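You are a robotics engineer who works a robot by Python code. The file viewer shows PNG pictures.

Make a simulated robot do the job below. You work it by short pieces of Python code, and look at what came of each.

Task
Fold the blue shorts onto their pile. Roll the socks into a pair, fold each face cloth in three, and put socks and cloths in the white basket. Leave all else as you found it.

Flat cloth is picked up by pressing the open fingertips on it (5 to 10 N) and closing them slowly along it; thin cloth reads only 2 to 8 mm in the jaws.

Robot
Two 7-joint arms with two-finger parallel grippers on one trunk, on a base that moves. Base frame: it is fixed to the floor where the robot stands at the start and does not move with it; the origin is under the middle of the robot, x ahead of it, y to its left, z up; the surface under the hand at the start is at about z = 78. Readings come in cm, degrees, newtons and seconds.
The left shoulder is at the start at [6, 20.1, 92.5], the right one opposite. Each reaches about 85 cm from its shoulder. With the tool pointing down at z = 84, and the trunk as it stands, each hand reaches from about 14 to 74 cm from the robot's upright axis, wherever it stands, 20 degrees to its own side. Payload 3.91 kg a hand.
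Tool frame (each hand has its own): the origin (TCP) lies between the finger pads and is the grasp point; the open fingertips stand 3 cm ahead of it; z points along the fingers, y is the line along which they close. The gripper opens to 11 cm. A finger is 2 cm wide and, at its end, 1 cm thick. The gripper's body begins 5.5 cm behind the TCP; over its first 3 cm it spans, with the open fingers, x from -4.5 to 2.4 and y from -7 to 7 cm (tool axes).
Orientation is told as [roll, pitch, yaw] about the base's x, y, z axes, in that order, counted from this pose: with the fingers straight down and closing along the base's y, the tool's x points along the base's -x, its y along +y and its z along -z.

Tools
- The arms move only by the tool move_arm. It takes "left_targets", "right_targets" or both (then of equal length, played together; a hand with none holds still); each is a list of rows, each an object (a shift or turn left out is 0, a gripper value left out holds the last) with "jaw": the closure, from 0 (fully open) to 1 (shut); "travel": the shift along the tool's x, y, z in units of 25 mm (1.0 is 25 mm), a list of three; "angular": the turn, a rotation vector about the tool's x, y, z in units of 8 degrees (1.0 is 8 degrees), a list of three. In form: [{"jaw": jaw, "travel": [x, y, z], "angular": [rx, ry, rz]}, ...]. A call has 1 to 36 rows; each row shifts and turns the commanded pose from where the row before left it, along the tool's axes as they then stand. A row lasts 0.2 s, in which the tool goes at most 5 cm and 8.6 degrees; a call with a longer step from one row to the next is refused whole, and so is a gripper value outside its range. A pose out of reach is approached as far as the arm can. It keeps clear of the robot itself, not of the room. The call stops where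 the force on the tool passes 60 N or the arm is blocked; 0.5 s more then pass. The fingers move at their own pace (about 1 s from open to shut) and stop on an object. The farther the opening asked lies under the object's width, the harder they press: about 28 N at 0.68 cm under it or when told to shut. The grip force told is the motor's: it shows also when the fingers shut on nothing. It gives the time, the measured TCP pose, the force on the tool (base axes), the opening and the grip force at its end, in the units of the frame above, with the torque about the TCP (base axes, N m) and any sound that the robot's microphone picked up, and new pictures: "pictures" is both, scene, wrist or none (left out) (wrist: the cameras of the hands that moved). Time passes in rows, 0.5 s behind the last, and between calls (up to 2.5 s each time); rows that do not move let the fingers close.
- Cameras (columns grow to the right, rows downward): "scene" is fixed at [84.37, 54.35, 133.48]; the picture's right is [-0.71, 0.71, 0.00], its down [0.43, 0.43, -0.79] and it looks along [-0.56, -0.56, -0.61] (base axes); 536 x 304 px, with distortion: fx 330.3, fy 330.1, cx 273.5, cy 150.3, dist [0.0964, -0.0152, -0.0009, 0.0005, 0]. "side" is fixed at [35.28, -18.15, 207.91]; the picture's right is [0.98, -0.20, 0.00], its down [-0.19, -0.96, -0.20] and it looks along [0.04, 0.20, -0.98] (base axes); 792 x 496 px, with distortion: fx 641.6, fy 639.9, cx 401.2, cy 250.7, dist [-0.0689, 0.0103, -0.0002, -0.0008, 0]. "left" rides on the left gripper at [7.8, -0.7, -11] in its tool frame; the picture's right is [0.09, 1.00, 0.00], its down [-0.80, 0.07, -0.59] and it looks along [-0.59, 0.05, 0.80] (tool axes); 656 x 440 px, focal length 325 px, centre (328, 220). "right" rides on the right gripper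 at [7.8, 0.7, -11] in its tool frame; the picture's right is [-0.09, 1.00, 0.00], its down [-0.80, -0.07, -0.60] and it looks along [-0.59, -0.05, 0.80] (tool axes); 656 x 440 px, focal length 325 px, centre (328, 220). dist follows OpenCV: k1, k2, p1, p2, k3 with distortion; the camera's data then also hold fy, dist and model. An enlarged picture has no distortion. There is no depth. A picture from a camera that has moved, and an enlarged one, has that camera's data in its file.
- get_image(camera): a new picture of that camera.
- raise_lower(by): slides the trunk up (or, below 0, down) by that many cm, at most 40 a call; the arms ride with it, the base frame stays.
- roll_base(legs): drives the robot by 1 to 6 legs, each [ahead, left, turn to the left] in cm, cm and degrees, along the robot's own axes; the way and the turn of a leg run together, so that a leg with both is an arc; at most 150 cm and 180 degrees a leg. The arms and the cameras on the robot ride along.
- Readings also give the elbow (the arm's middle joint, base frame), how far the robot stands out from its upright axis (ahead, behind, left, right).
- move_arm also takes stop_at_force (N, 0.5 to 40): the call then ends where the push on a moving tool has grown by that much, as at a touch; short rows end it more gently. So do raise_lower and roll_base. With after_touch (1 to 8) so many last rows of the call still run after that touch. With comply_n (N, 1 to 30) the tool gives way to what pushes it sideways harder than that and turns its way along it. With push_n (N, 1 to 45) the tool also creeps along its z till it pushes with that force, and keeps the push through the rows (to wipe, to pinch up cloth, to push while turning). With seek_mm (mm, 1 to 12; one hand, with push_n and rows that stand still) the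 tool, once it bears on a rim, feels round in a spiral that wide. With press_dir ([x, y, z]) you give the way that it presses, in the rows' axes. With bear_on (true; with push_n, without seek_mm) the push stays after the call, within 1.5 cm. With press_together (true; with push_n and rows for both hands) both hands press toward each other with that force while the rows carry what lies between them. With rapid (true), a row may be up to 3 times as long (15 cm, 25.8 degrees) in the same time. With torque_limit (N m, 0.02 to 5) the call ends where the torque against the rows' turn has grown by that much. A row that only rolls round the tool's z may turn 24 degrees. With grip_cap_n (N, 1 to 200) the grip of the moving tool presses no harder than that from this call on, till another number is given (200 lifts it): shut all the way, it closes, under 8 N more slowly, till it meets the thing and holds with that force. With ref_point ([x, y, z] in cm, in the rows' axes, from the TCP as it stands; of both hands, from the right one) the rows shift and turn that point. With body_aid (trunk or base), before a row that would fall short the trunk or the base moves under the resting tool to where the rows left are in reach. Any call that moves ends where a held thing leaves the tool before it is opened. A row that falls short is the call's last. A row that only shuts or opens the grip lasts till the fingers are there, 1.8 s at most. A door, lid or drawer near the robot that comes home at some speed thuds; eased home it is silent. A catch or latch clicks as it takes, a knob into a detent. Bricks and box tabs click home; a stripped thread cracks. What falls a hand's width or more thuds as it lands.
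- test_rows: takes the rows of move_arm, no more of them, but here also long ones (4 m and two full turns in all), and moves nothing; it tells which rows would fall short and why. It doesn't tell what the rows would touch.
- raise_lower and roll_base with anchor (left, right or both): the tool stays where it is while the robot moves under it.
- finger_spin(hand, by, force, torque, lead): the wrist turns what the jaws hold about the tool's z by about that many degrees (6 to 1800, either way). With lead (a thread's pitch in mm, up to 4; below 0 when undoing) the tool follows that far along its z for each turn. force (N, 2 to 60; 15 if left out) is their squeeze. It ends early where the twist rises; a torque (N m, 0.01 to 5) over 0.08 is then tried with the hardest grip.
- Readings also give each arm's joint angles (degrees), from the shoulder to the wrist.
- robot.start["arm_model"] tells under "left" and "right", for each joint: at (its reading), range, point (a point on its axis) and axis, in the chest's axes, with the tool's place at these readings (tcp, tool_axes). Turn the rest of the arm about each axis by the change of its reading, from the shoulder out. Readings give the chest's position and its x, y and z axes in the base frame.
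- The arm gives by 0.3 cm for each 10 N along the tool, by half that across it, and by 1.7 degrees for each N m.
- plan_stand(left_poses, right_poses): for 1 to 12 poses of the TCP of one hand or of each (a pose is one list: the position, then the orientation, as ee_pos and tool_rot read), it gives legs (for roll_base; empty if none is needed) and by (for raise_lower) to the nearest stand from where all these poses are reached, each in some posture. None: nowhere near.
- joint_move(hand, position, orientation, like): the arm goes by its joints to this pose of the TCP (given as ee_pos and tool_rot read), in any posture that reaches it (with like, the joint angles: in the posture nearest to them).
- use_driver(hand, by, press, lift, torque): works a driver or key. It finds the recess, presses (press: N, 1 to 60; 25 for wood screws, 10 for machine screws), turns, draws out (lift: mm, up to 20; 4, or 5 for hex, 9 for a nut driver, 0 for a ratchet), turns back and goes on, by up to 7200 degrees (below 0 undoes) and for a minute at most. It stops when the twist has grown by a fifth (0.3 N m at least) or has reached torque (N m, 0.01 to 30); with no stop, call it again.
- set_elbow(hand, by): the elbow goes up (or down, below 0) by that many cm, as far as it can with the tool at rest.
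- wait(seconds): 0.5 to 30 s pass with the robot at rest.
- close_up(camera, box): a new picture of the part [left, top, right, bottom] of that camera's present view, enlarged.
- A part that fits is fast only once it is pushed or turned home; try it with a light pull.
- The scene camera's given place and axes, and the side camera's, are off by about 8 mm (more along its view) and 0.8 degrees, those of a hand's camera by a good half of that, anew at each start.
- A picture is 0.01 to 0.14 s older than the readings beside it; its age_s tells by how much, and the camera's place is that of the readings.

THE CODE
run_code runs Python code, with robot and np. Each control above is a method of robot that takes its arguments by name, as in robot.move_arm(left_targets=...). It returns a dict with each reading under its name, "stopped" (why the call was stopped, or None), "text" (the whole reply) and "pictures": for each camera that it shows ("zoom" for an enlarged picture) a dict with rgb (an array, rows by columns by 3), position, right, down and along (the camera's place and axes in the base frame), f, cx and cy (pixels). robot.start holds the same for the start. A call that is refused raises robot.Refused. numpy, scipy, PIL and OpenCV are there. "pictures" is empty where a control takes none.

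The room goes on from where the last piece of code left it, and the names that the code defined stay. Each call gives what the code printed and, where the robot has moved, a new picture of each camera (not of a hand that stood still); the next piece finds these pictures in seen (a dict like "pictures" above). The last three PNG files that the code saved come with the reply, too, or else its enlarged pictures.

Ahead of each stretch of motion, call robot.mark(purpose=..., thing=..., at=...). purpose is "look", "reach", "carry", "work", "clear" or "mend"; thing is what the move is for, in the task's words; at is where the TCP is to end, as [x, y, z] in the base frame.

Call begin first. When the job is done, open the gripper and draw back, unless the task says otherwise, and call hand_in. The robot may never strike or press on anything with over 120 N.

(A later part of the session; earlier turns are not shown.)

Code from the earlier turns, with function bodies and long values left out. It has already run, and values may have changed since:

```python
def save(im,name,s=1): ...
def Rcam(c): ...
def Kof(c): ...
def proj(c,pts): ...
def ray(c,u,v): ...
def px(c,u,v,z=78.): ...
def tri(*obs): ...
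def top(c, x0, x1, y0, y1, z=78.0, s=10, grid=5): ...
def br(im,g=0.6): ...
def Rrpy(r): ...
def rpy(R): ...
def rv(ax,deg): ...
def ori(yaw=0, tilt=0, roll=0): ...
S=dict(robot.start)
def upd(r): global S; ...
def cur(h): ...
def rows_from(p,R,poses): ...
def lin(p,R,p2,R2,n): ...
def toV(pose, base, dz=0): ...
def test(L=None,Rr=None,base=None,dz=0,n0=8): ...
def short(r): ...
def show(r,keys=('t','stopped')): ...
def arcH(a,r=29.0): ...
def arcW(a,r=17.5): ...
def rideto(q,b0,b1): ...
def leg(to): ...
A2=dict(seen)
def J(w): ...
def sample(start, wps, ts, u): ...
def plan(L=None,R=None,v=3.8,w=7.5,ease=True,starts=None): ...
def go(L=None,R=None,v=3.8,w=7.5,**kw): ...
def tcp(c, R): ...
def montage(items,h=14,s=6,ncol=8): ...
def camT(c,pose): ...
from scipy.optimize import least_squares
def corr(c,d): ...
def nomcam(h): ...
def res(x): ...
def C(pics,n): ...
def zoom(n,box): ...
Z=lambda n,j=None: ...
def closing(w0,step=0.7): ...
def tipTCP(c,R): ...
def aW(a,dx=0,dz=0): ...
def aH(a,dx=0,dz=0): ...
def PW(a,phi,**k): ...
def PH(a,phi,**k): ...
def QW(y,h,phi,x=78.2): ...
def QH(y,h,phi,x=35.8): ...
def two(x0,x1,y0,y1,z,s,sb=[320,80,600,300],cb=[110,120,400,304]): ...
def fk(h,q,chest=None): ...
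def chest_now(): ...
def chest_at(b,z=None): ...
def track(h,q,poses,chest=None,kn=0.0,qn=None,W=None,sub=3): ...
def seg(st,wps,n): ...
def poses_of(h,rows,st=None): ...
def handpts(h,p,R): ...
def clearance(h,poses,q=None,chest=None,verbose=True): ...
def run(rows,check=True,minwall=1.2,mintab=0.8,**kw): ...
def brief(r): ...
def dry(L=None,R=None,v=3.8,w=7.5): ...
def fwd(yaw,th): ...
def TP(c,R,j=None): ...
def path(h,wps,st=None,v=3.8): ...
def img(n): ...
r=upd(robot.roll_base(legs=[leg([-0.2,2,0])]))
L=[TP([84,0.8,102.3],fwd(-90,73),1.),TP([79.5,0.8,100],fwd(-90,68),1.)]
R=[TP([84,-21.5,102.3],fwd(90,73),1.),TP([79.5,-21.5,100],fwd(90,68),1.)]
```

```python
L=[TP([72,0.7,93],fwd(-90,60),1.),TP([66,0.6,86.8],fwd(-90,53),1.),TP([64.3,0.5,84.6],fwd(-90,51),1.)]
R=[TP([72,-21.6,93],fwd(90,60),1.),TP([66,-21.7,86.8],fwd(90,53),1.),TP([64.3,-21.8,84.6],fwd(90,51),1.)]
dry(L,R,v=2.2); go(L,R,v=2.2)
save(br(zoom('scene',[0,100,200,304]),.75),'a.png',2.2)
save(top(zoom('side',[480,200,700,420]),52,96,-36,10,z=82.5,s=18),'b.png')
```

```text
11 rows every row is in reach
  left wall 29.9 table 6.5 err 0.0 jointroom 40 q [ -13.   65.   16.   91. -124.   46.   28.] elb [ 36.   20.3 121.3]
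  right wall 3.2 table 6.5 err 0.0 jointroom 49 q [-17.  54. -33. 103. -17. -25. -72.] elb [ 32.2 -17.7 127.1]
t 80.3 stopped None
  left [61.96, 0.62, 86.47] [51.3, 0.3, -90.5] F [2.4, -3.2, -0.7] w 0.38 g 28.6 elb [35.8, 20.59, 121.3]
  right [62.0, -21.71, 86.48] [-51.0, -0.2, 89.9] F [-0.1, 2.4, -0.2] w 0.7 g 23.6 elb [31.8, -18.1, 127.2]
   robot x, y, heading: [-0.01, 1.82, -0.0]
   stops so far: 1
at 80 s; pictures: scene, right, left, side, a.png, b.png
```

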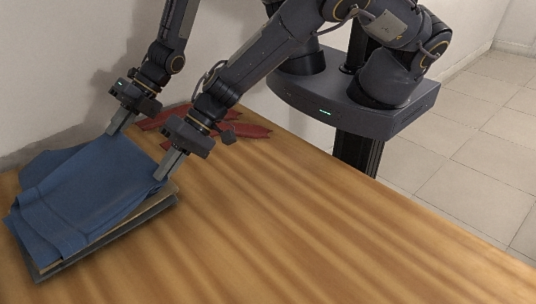

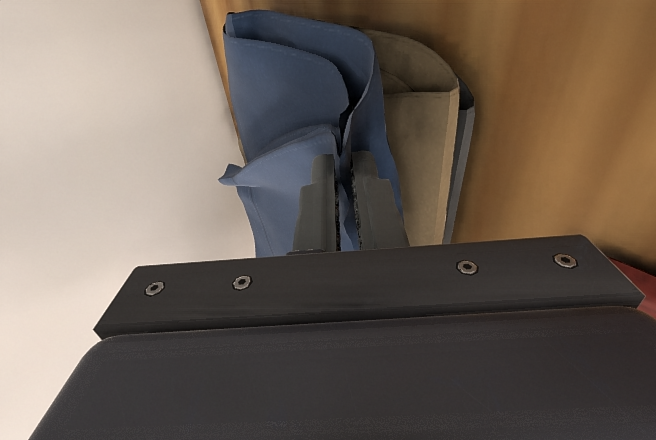

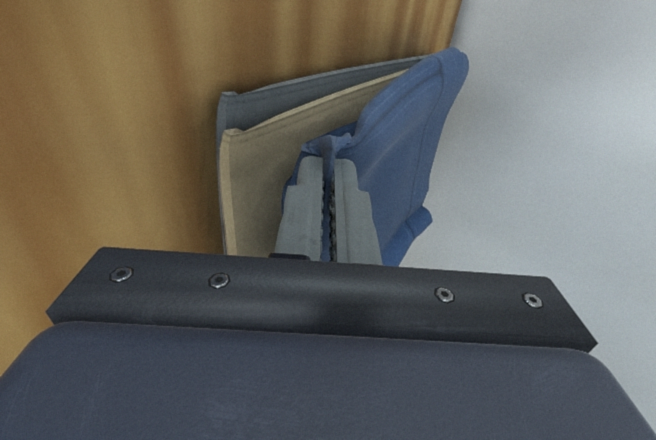

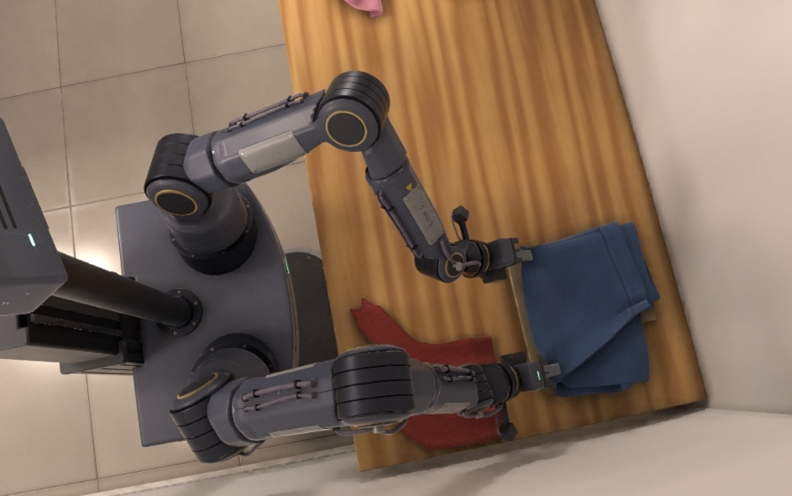

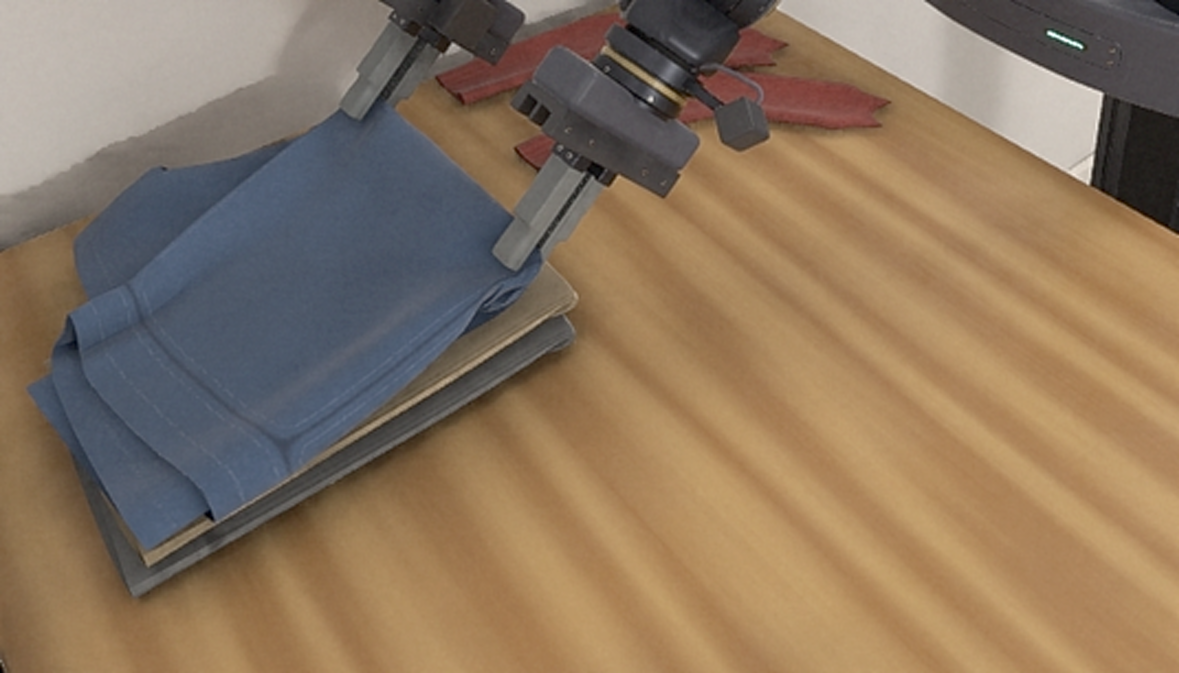

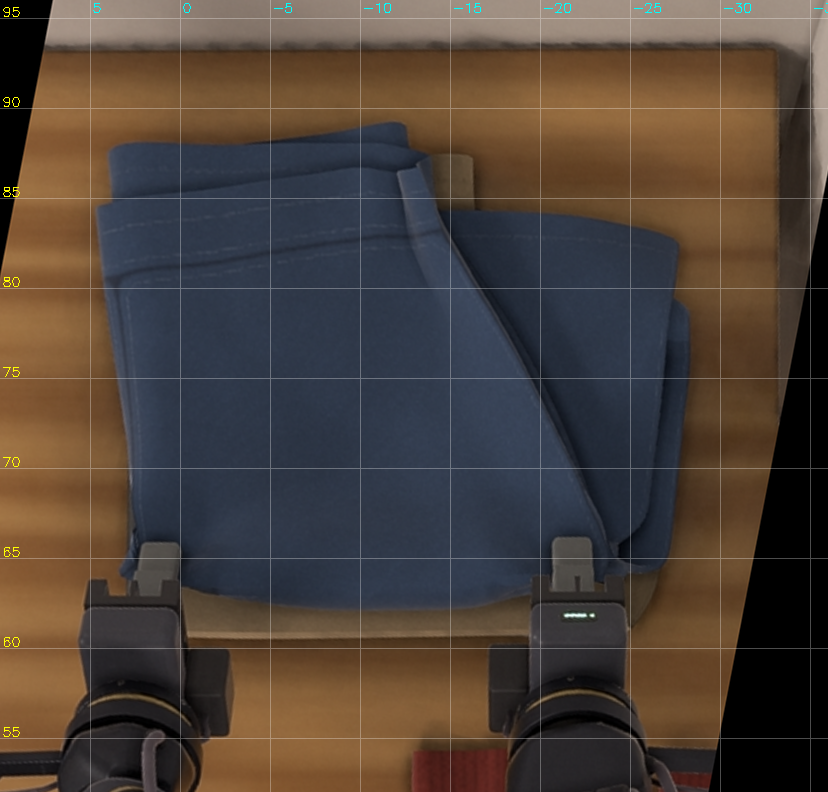

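```python
go([TP([63.2,0.4,83.9],fwd(-90,51),1.)],[TP([63.2,-21.8,83.9],fwd(90,51),1.)],v=1.0)
robot.mark(purpose='clear',thing='blue shorts',at=[52,-20,95])
run({'left':Z(1,J(3)),'right':Z(1,J(3))})
L=[TP([60,0.4,87],fwd(-90,50),J(3.2)),TP([55,4,94],fwd(-80,35),J(4))]
R=[TP([60,-21.8,87],fwd(90,50),J(3.2)),TP([53,-19,94],fwd(80,35),J(4))]
dry(L,R,v=3); go(L,R,v=3)
save(br(zoom('scene',[0,100,200,304]),.75),'a.png',2.2)
save(top(zoom('side',[480,200,700,420]),52,96,-36,10,z=82.5,s=18),'b.png')
```

```text
t 81.3 stopped None
  left [60.88, 0.39, 85.81] [50.8, 0.0, -89.8] F [2.6, -2.9, -0.5] w 0.38 g 27.7 elb [35.8, 20.3, 121.2]
  right [60.82, -21.86, 85.77] [-51.3, 0.1, 90.1] F [0.3, 2.5, -0.6] w 0.7 g 23.2 elb [31.9, -17.9, 127.0]
   robot x, y, heading: [-0.01, 1.82, -0.0]
   stops so far: 1
t 83.0 stopped None
  left [60.85, 0.48, 85.82] [50.7, 0.1, -89.8] F [1.7, -0.3, -1.1] w 2.97 g 0.0 elb [35.8, 20.4, 121.2]
  right [60.79, -21.77, 85.76] [-51.2, 0.0, 90.1] F [-0.1, -0.3, 0.0] w 2.97 g 0.1 elb [31.9, -17.8, 127.0]
   robot x, y, heading: [-0.01, 1.82, -0.0]
   stops so far: 1
6 rows every row is in reach
  left wall 29.8 table 7.0 err 0.0 jointroom 40 q [ -9.  43.  27. 103. -85.  47.   8.] elb [ 28.7  27.  130. ]
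  right wall 3.2 table 6.9 err 0.0 jointroom 36 q [-36.  29. -41. 116. -11.   6. -71.] elb [ 19.  -19.5 136.7]
t 84.7 stopped None
  left [53.32, 4.07, 96.49] [34.4, -5.8, -81.5] F [1.4, -0.1, -0.4] w 3.88 g 0.0 elb [28.6, 27.2, 130.0]
  right [51.3, -18.94, 96.57] [-34.7, -5.6, 81.7] F [0.2, -0.4, -0.3] w 3.99 g 0.1 elb [18.6, -19.3, 136.8]
   robot x, y, heading: [-0.01, 1.82, -0.0]
   stops so far: 1
at 85 s; pictures: scene, right, left, side, a.png, b.png
```

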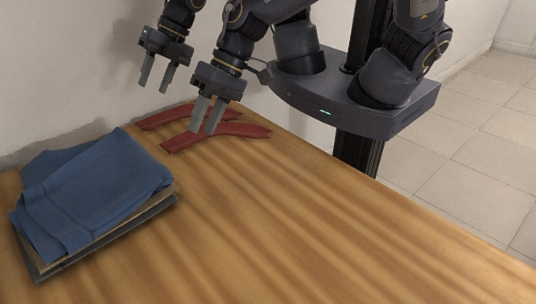

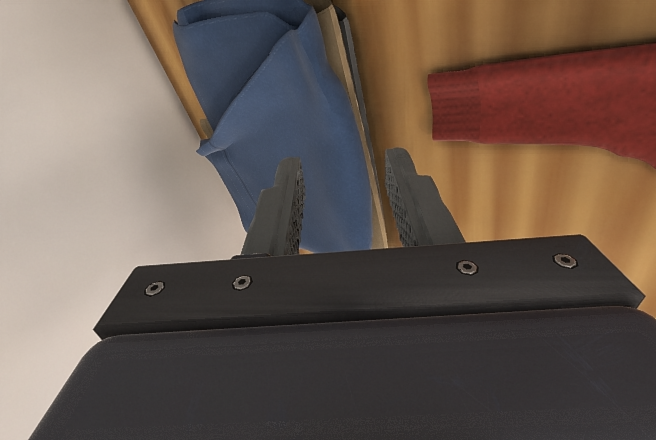

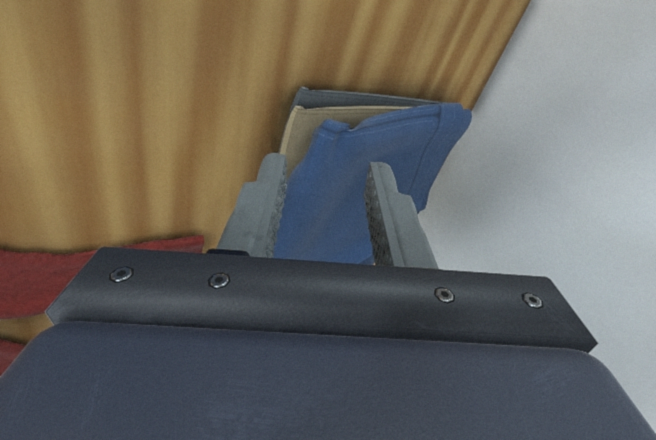

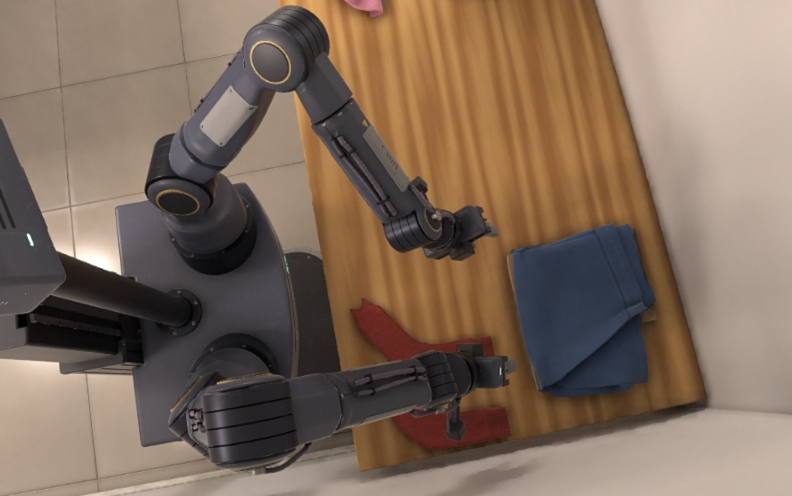

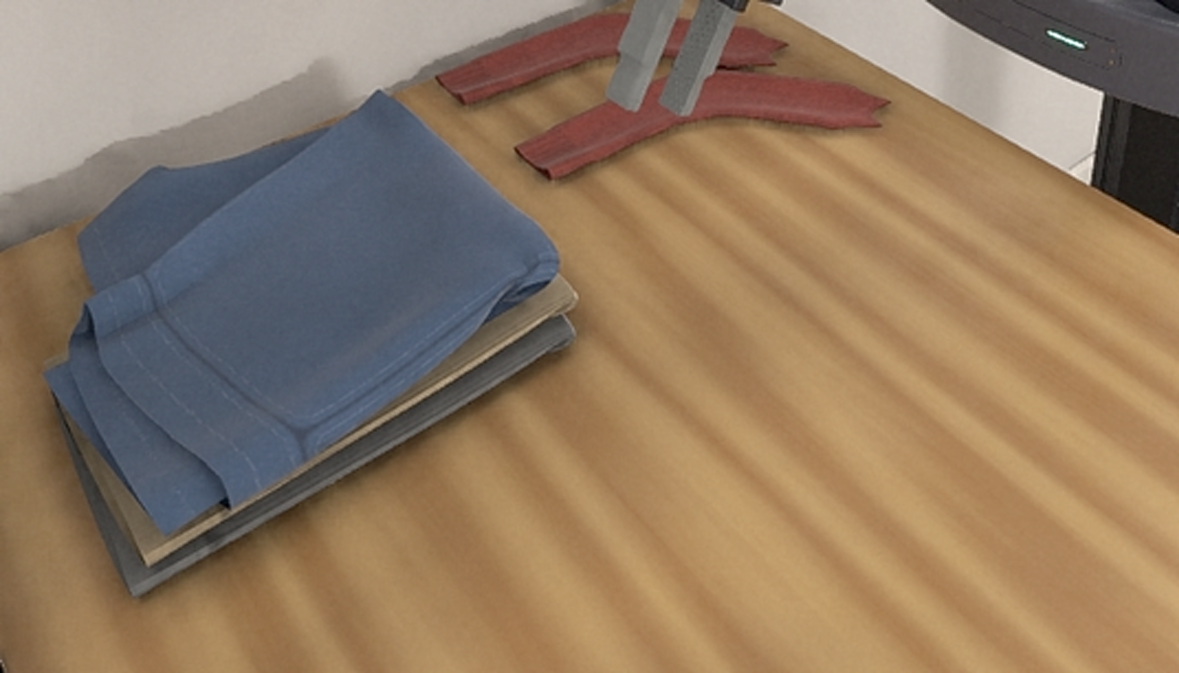

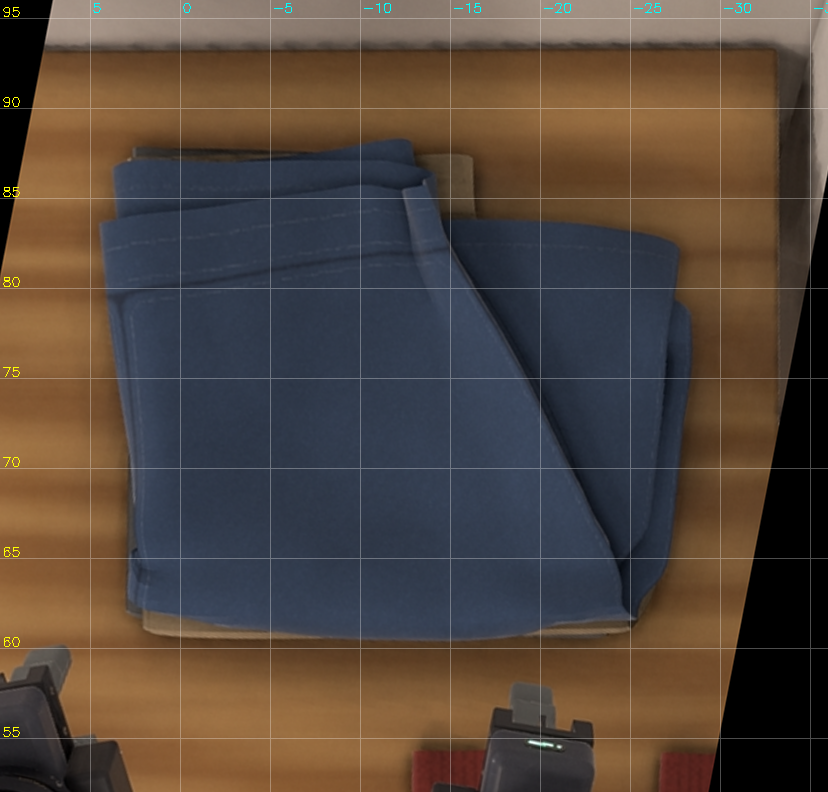

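```python
print(S['left_joint angles'],S['right_joint angles'])
def straight(T,elev,roll5=0,roll7=0):
    def f(x):
        p,R,pts,_=fk('left',[*x,roll5,0,roll7]); tip=p+3*R[:,2]
        return np.r_[tip-T,(np.degrees(np.arcsin(R[2,2]))-elev)*.5]
    s=least_squares(f,[10,50,40,80]); q=np.r_[s.x,roll5,0,roll7]; p,R,pts,_=fk('left',q)
    return q,p,R,pts,s.cost
for T in([56,0,88],[55,8,88],[50,5,88],[52,12,88],[48,0,88]):
    for el in(-20,-28):
        q,p,R,pts,c=straight(np.array(T),el); print(T,el,np.round(q),'az',round(np.degrees(np.arctan2(R[1,2],R[0,2]))),'elb',np.round(pts[3]),'x',np.round(R[:,0],2),round(c,2))
save(top(C(A2,'side'),22,60,-37,5,z=78.8,s=26,grid=2),'a.png')
```

```text
[-8.8, 42.8, 27.3, 102.9, -85.3, 48.0, 7.9] [-37.3, 28.2, -41.5, 116.3, -11.2, 6.4, -70.5]
[56, 0, 88] -20 [ 40.  75.  55. 103.   0.   0.   0.] az -61 elb [ 31.  45. 107.] x [-0.86 -0.5   0.04] 0.0
[56, 0, 88] -28 [ 31.  65.  46. 103.   0.   0.   0.] az -60 elb [ 32.  42. 114.] x [-0.89 -0.43 -0.14] 0.0
[55, 8, 88] -20 [ 53.  72.  58. 109.   0.   0.   0.] az -54 elb [ 25.  50. 107.] x [-0.79 -0.6   0.08] 0.0
[55, 8, 88] -28 [ 45.  61.  50. 109.   0.   0.   0.] az -54 elb [ 27.  47. 114.] x [-0.84 -0.54 -0.09] 0.0
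[50, 5, 88] -20 [ 54.  72.  57. 116.   0.   0.   0.] az -61 elb [ 25.  50. 107.] x [-0.84 -0.52  0.12] 0.0
[50, 5, 88] -28 [ 45.  61.  51. 116.   0.   0.   0.] az -61 elb [ 27.  47. 114.] x [-0.89 -0.46 -0.04] 0.0
[52, 12, 88] -20 [ 63.  70.  60. 116.   0.   0.   0.] az -52 elb [ 20.  53. 107.] x [-0.75 -0.65  0.13] 0.0
[52, 12, 88] -28 [ 55.  59.  53. 116.   0.   0.   0.] az -52 elb [ 23.  50. 114.] x [-0.81 -0.59 -0.04] 0.0
[48, 0, 88] -20 [ 47.  73.  55. 115.   0.   0.   0.] az -67 elb [ 28.  47. 107.] x [-0.9  -0.42  0.12] 0.0
[48, 0, 88] -28 [ 38.  63.  49. 115.   0.   0.   0.] az -68 elb [ 30.  45. 114.] x [-0.93 -0.36 -0.05] 0.0
at 85 s; pictures: a.png
```

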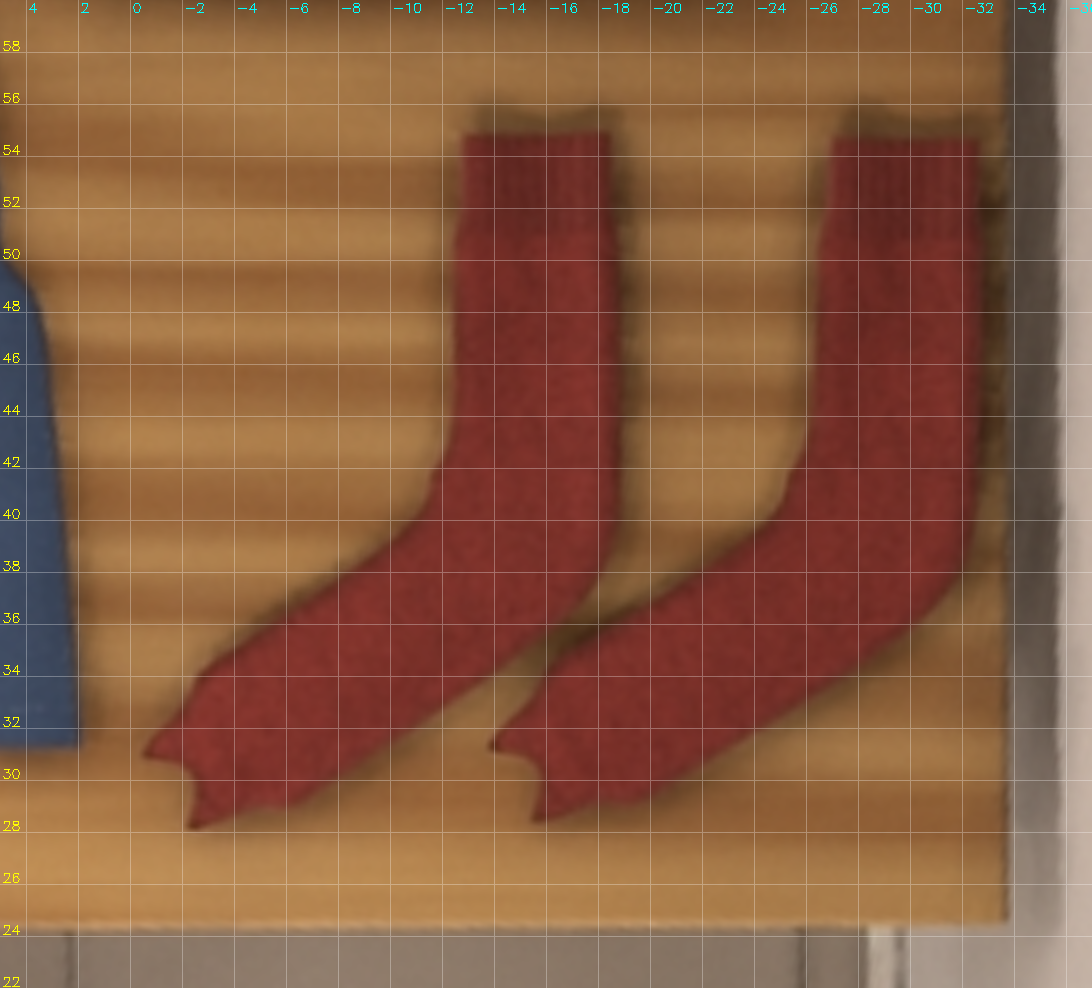

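```python
OS=ori(90,-28)
ps=tcp([51.3,-29.6,79.6],OS); print(ps)
R=[([50,-24,90],ori(90,-16),J(5)),(ps,OS,J(5))]
dry(None,R,v=3)
q0=np.array(S['right_joint angles'])
_,_,q=clearance('right',path('right',R))
w=[(tcp([46,-29,90],OS),OS),(tcp([36,-25,105],OS),OS),(tcp([33,-15.5,104],OS),OS),(tcp([42,-15.5,91],OS),OS),(tcp([51.5,-15.5,80.5],OS),OS)]
_,_,q=clearance('right',path('right',w,R[-1]),q)
qB,pB,RB,ptsB,_=straight(np.array([55,8,88.5]),-25,-135,-135); print(np.round(qB),pB,rpy(RB),np.round(RB,2))
```

```text
[ 51.3        -28.89794339  82.62442003]
10 rows every row is in reach
  right wall 1.8 table 7.4 err 0.0 jointroom 37 q [-25.  62. -43.  91. -18.  38. -75.] elb [ 33.  -12.1 124.9]
  right wall 1.8 table 7.4 err 0.0 jointroom 37 q [-25.  62. -43.  91. -18.  38. -75.] elb [ 33.  -12.  124.9]
  right wall 1.8 table 8.3 err 0.0 jointroom 38 q [-39.  68. -40.  86. -12.  49. -65.] elb [ 30.2  -4.2 124.4]
[  48.   64.   53.  110. -135.    0. -135.] [53.42113888 10.21357326 89.76785479] [ -5.5578388   64.87400357 119.36427278] [[ 0.21 -0.82  0.53]
 [-0.37 -0.56 -0.74]
 [ 0.91 -0.04 -0.42]]
at 85 s; pictures: scene, side
```

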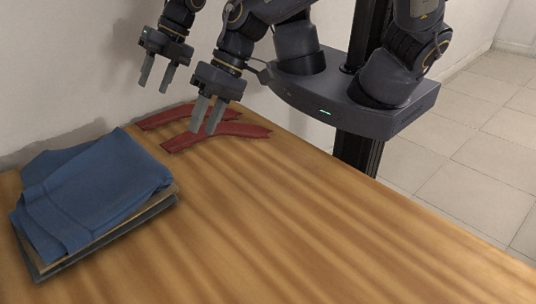

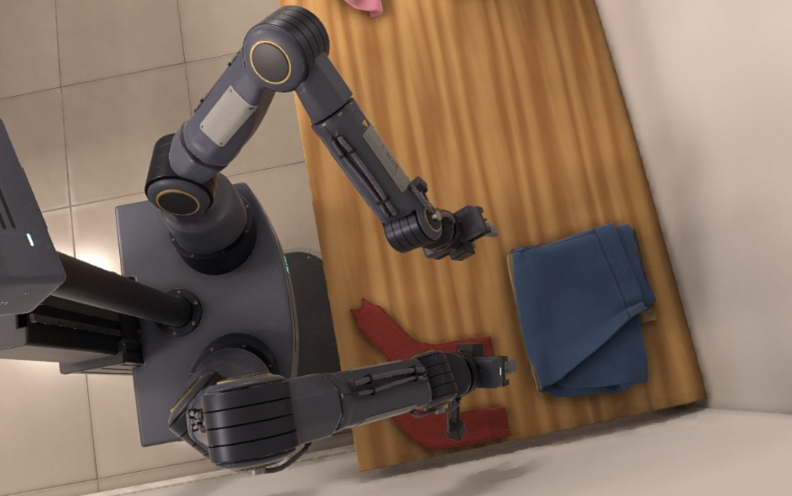

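```python
def jpath(h,q1,n=12):
    q0=np.array(S[h+'_joint angles'],float)
    for t in np.linspace(0,1,n):
        p,R,pts,_=fk(h,q0+(np.array(q1)-q0)*t); hp=np.vstack([handpts(h,p,R),p+3*R[:,2]])
        print(np.round(p,1),'lowest',np.round(hp[np.argmin(hp[:,2])],1),'xmax %.1f ymin %.1f'%(hp[:,0].max(),hp[:,1].min()))
jpath('left',qB)
```

```text
[53.2  4.1 96.8] lowest [55.   4.1 94.4] xmax 56.4 ymin -1.6
[54.1  4.4 95.1] lowest [55.8  4.2 92.7] xmax 56.8 ymin -0.1
[54.7  4.8 93.5] lowest [56.4  4.4 91.1] xmax 57.6 ymin -0.7
[55.1  5.1 92.1] lowest [56.8  4.5 89.7] xmax 57.8 ymin -0.9
[55.3  5.5 91. ] lowest [57.   4.6 88.6] xmax 57.7 ymin -0.6
[55.4  5.9 90. ] lowest [57.   4.7 87.8] xmax 58.8 ymin 0.1
[55.3  6.3 89.4] lowest [56.9  5.  87.2] xmax 59.0 ymin 1.4
[55.1  6.8 89. ] lowest [49.7 14.9 86.7] xmax 59.1 ymin 3.0
[54.8  7.5 88.8] lowest [51.3 16.4 86.3] xmax 58.7 ymin 4.9
[54.5  8.2 88.9] lowest [52.9 17.7 86.4] xmax 57.5 ymin 6.1
[54.   9.1 89.3] lowest [54.3 18.9 87.1] xmax 57.3 ymin 7.1
[53.4 10.2 89.8] lowest [43.8 12.  87.7] xmax 56.8 ymin 8.0
at 85 s; pictures: none, as the robot has not moved
```

```python
robot.mark(purpose='reach',thing='socks (left hand to where it will take the toes)',at=list(pB))
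r=upd(robot.joint_move(hand='left',position=list(map(float,pB)),orientation=list(map(float,rpy(RB))),like=list(map(float,qB)))); brief(r); print(S['left_joint angles']); print([l for l in r['text'].split('\n') if 'allow' in l])
OS=ori(90,-32)
ps=tcp([51.3,-28.9,79.4],OS)
robot.mark(purpose='reach',thing='outer sock, cuff',at=list(ps))
R=[([50.5,-23,90],ori(90,-20),J(5)),(ps,OS,J(5))]
dry(None,R,v=3); go(None,R,v=3)
```

```text
t 87.9 stopped None
  left [53.41, 10.26, 89.82] [-5.8, 64.8, 119.2] F [0.0, 0.3, -1.3] w 3.88 g 0.1 elb [26.1, 48.5, 111.7]
  right [51.36, -18.83, 96.55] [-34.8, -5.5, 81.8] F [-0.3, -0.2, -0.2] w 3.99 g 0.0 elb [18.59, -19.3, 136.7]
   robot x, y, heading: [-0.01, 1.82, -0.0]
   stops so far: 1
[48.4, 63.8, 54.0, 110.2, -142.9, 0.5, -127.0]
[]
10 rows every row is in reach
  right wall 3.6 table 6.6 err 0.0 jointroom 38 q [-28.  65. -46.  91. -19.  38. -71.] elb [ 33.   -9.5 123.8]
t 90.9 stopped None
  left [53.43, 10.3, 89.78] [-5.4, 64.8, 119.6] F [0.0, 0.2, -1.5] w 3.88 g 0.1 elb [26.1, 48.5, 111.7]
  right [51.18, -27.96, 82.33] [0.3, 32.0, 89.9] F [-0.3, -0.2, 0.0] w 4.97 g 0.0 elb [32.8, -9.5, 124.0]
   robot x, y, heading: [-0.01, 1.82, -0.0]
   stops so far: 1
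at 91 s; pictures: scene, right, left, side
```

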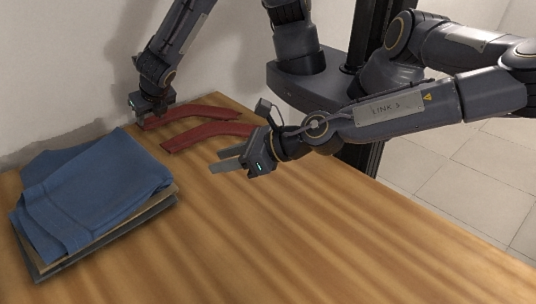

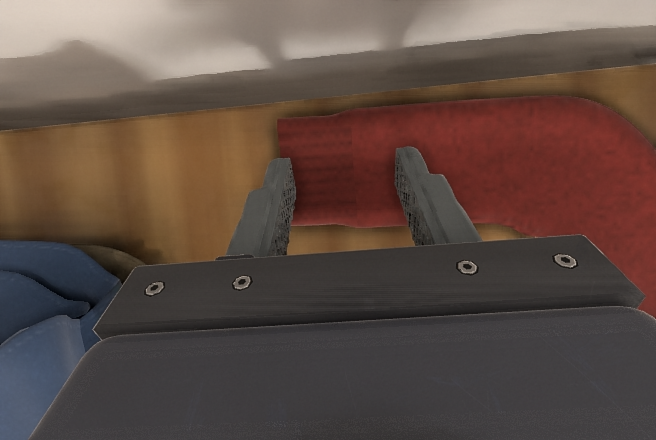

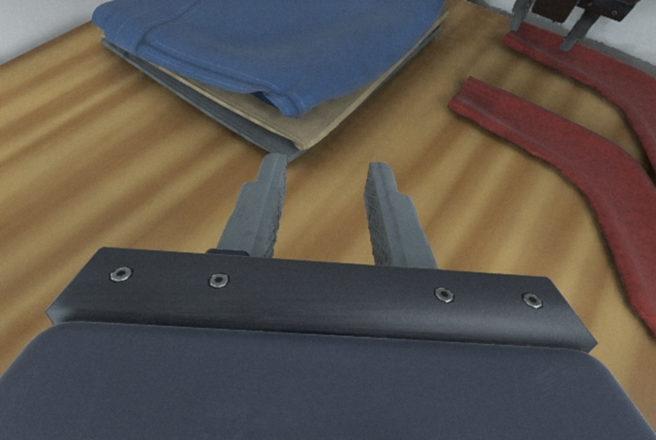

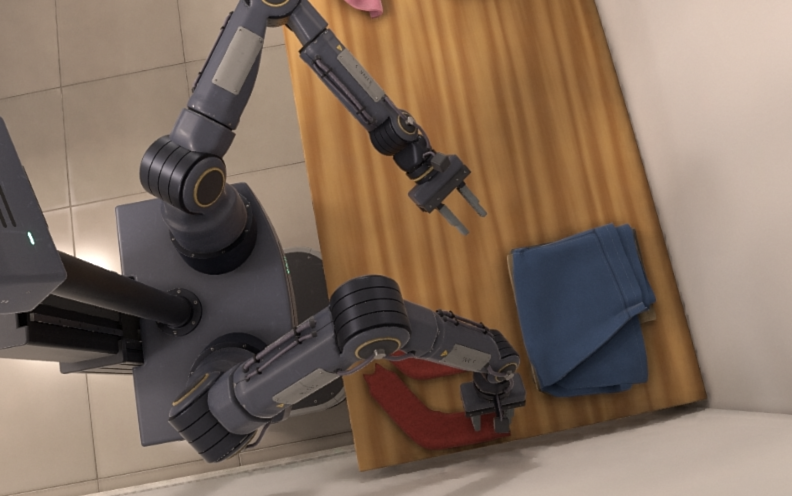

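```python
def pinch(h,w0,force=7,nz=6,step=0.9):
    R=cur(h)[1]; d=R.T@np.array([0,0,-1.]); kw={}
    if d[2]<0.99: kw['press_dir']=list(map(float,d))
    return run({h:Z(nz)+closing(w0,step)},push_n=force,**kw)
r=pinch('right',5)
```

```text
t 98.9 stopped None
  left [53.42, 10.32, 89.78] [-5.4, 64.8, 119.6] F [0.0, 0.2, -1.3] w 3.88 g 0.0 elb [26.1, 48.5, 111.7]
  right [51.3, -28.0, 81.27] [0.5, 32.0, 90.3] F [-0.5, 0.2, 6.6] w 0.42 g 7.2 elb [33.3, -9.5, 123.2]
   robot x, y, heading: [-0.01, 1.82, -0.0]
   stops so far: 1
at 99 s; pictures: scene, right, side
```

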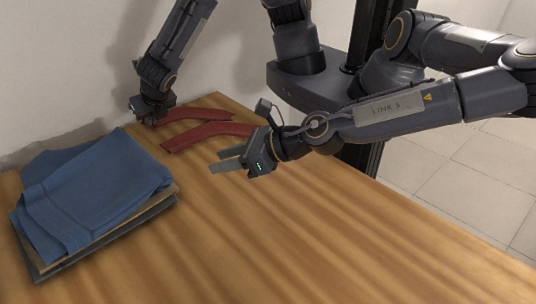

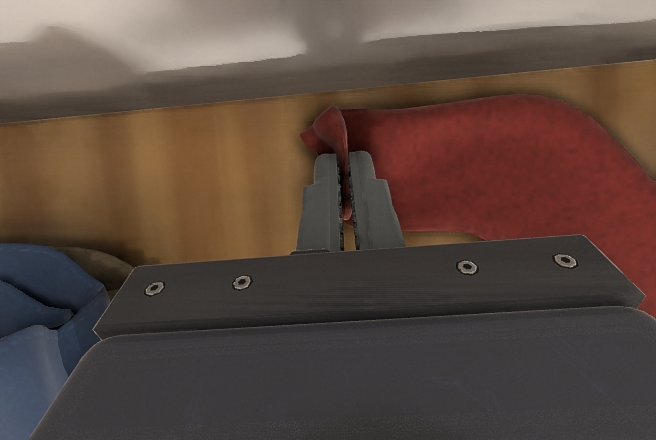

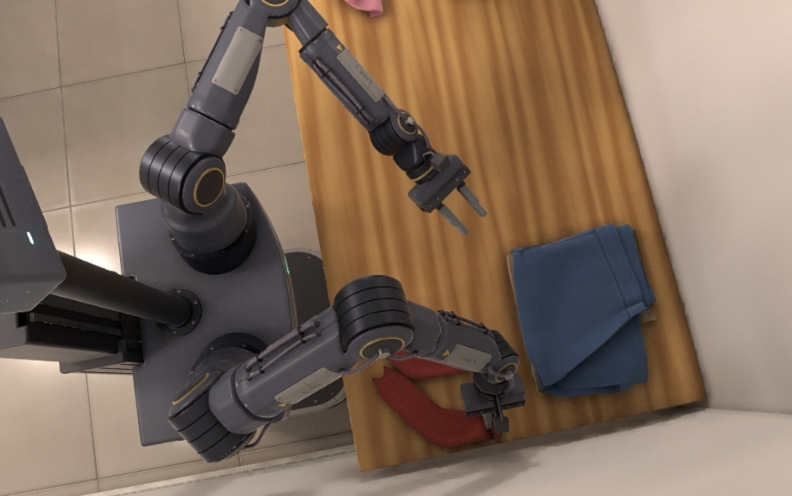

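```python
robot.mark(purpose='carry',thing='outer sock onto the inner sock',at=[49.5,-14,83])
O2=ori(90,-22)
R=[TP([44,-29.3,87.5],OS,1.),TP([36,-28,97],OS,1.),TP([32.5,-24,103],ori(90,-27),1.),TP([31.5,-15.5,103],O2,1.)]
dry(None,R,v=3); go(None,R,v=3)
save(br(zoom('scene',[100,20,340,180]),.75),'a.png',2.2)
```

```text
15 rows every row is in reach
  right wall 3.6 table 6.6 err 0.0 jointroom 31 q [-90.  23. -68. 117. -19.  72. -60.] elb [  5.8 -16.8 139.2]
t 103.1 stopped None
  left [53.43, 10.3, 89.78] [-5.4, 64.8, 119.6] F [0.1, 0.3, -1.4] w 3.88 g 0.1 elb [26.1, 48.4, 111.7]
  right [31.38, -14.47, 105.42] [0.0, 21.8, 89.9] F [-0.5, -0.5, 0.3] w 0.42 g 6.9 elb [5.7, -17.2, 139.2]
   robot x, y, heading: [-0.01, 1.82, -0.0]
   stops so far: 1
at 104 s; pictures: scene, right, side, a.png
```

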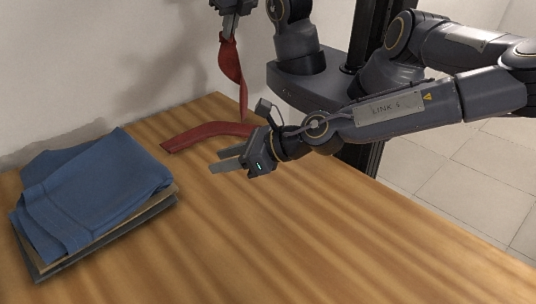

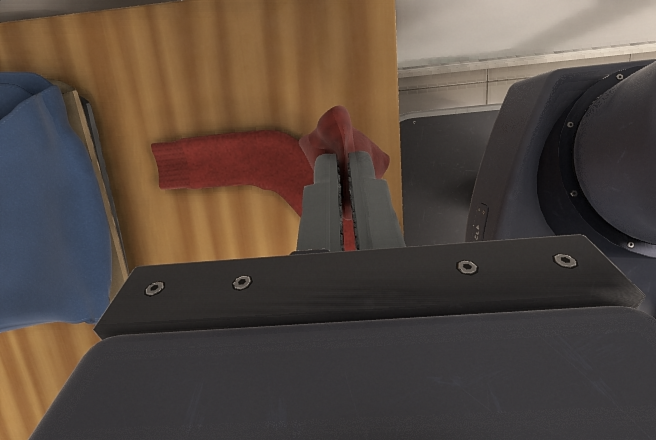

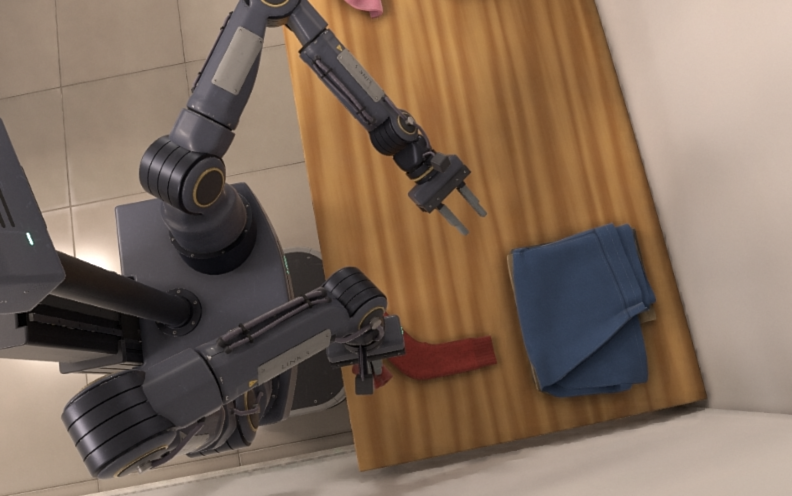

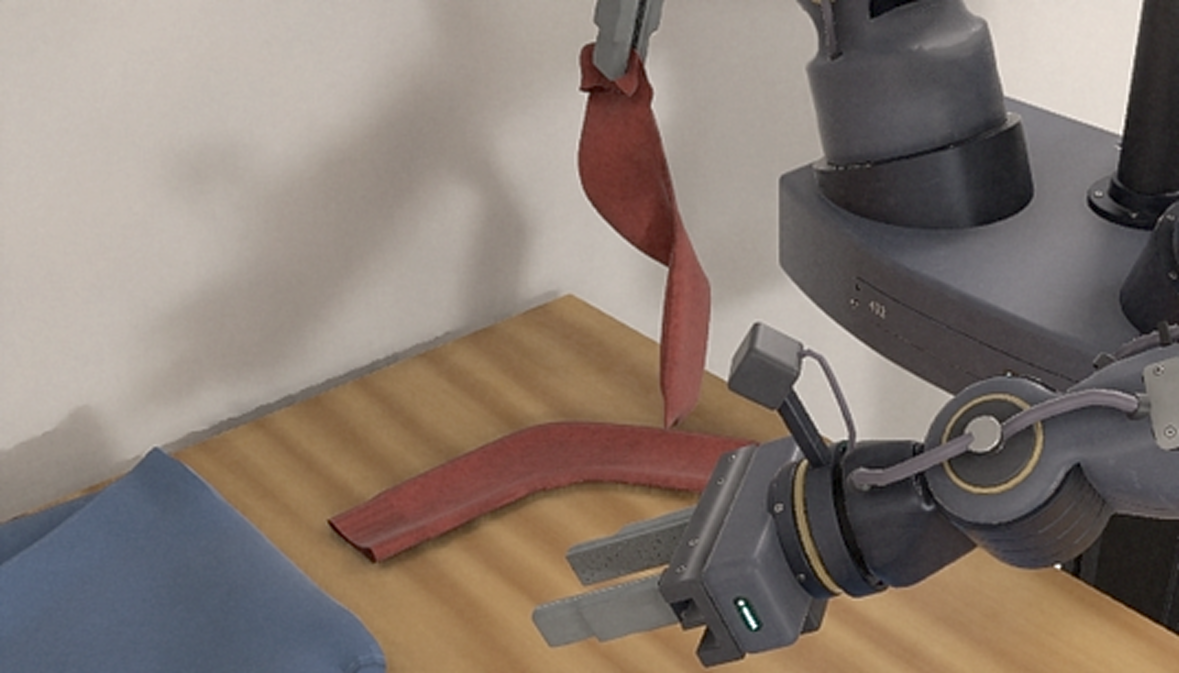

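```python
a=img('left'); save(br(a,.75),'a.png',1.5)
save(br(zoom('right',[240,60,460,260]),.7),'b.png',1.5)
save(br(zoom('scene',[190,20,290,140]),.7),'c.png',2.5)
```

```text
at 105 s; pictures: a.png, b.png, c.png
```

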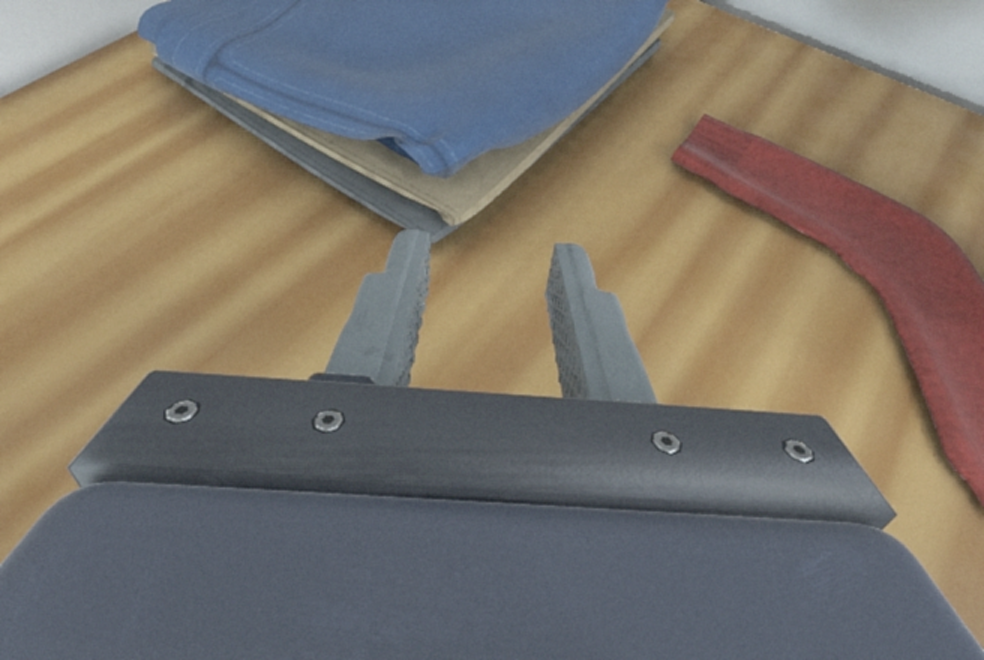

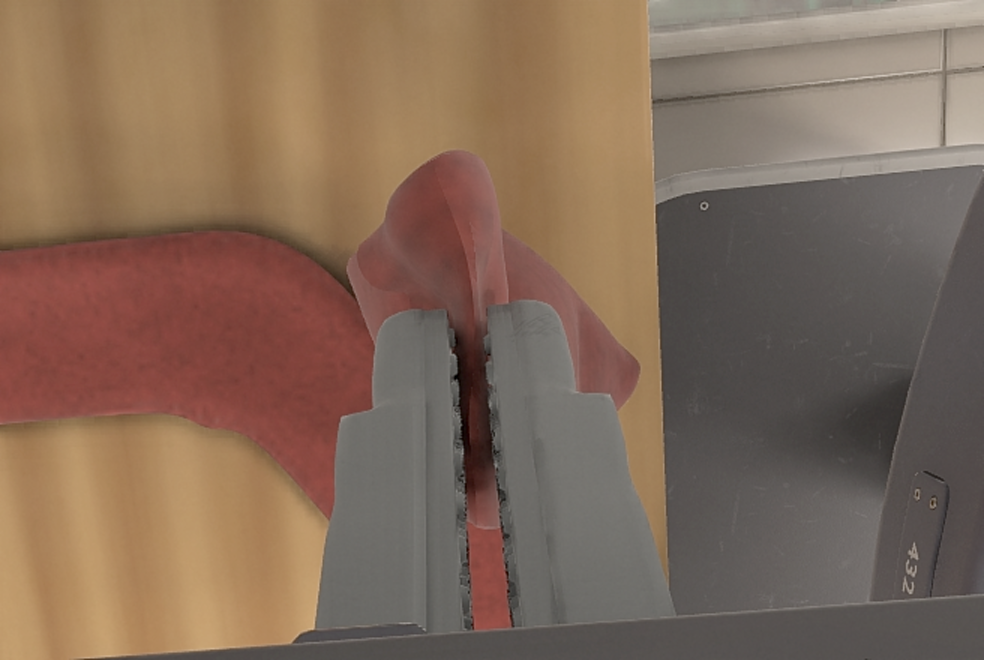

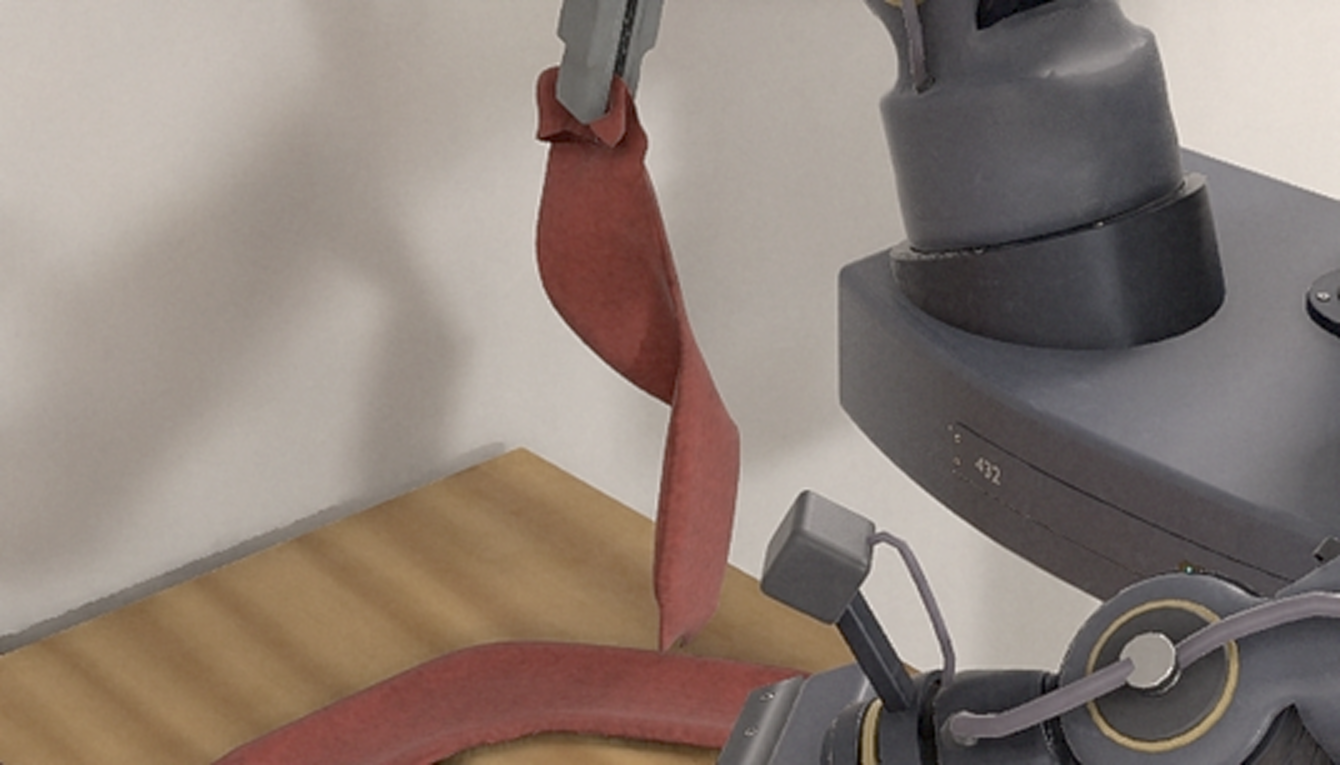

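```python
R=[TP([31.5,-11,107],ori(90,-18),1.),TP([30.5,-4.5,106.5],ori(90,-12),1.)]
dry(None,R,v=2.2); go(None,R,v=2.2)
save(br(zoom('scene',[190,0,330,160]),.7),'c.png',2.5)
```

```text
7 rows every row is in reach
  right wall 11.4 table 32.1 err 0.0 jointroom 35 q [-93.  26. -61. 106.  -4.  79. -57.] elb [  5.  -14.8 139.1]
t 107.1 stopped None
  left [53.42, 10.31, 89.78] [-5.4, 64.8, 119.6] F [0.0, 0.3, -1.3] w 3.88 g 0.1 elb [26.1, 48.4, 111.7]
  right [30.47, -3.78, 109.39] [-0.3, 12.3, 89.8] F [-0.5, -0.1, 0.2] w 0.42 g 7.3 elb [4.9, -15.0, 139.1]
   robot x, y, heading: [-0.01, 1.82, -0.0]
   stops so far: 1
at 107 s; pictures: scene, right, side, c.png
```

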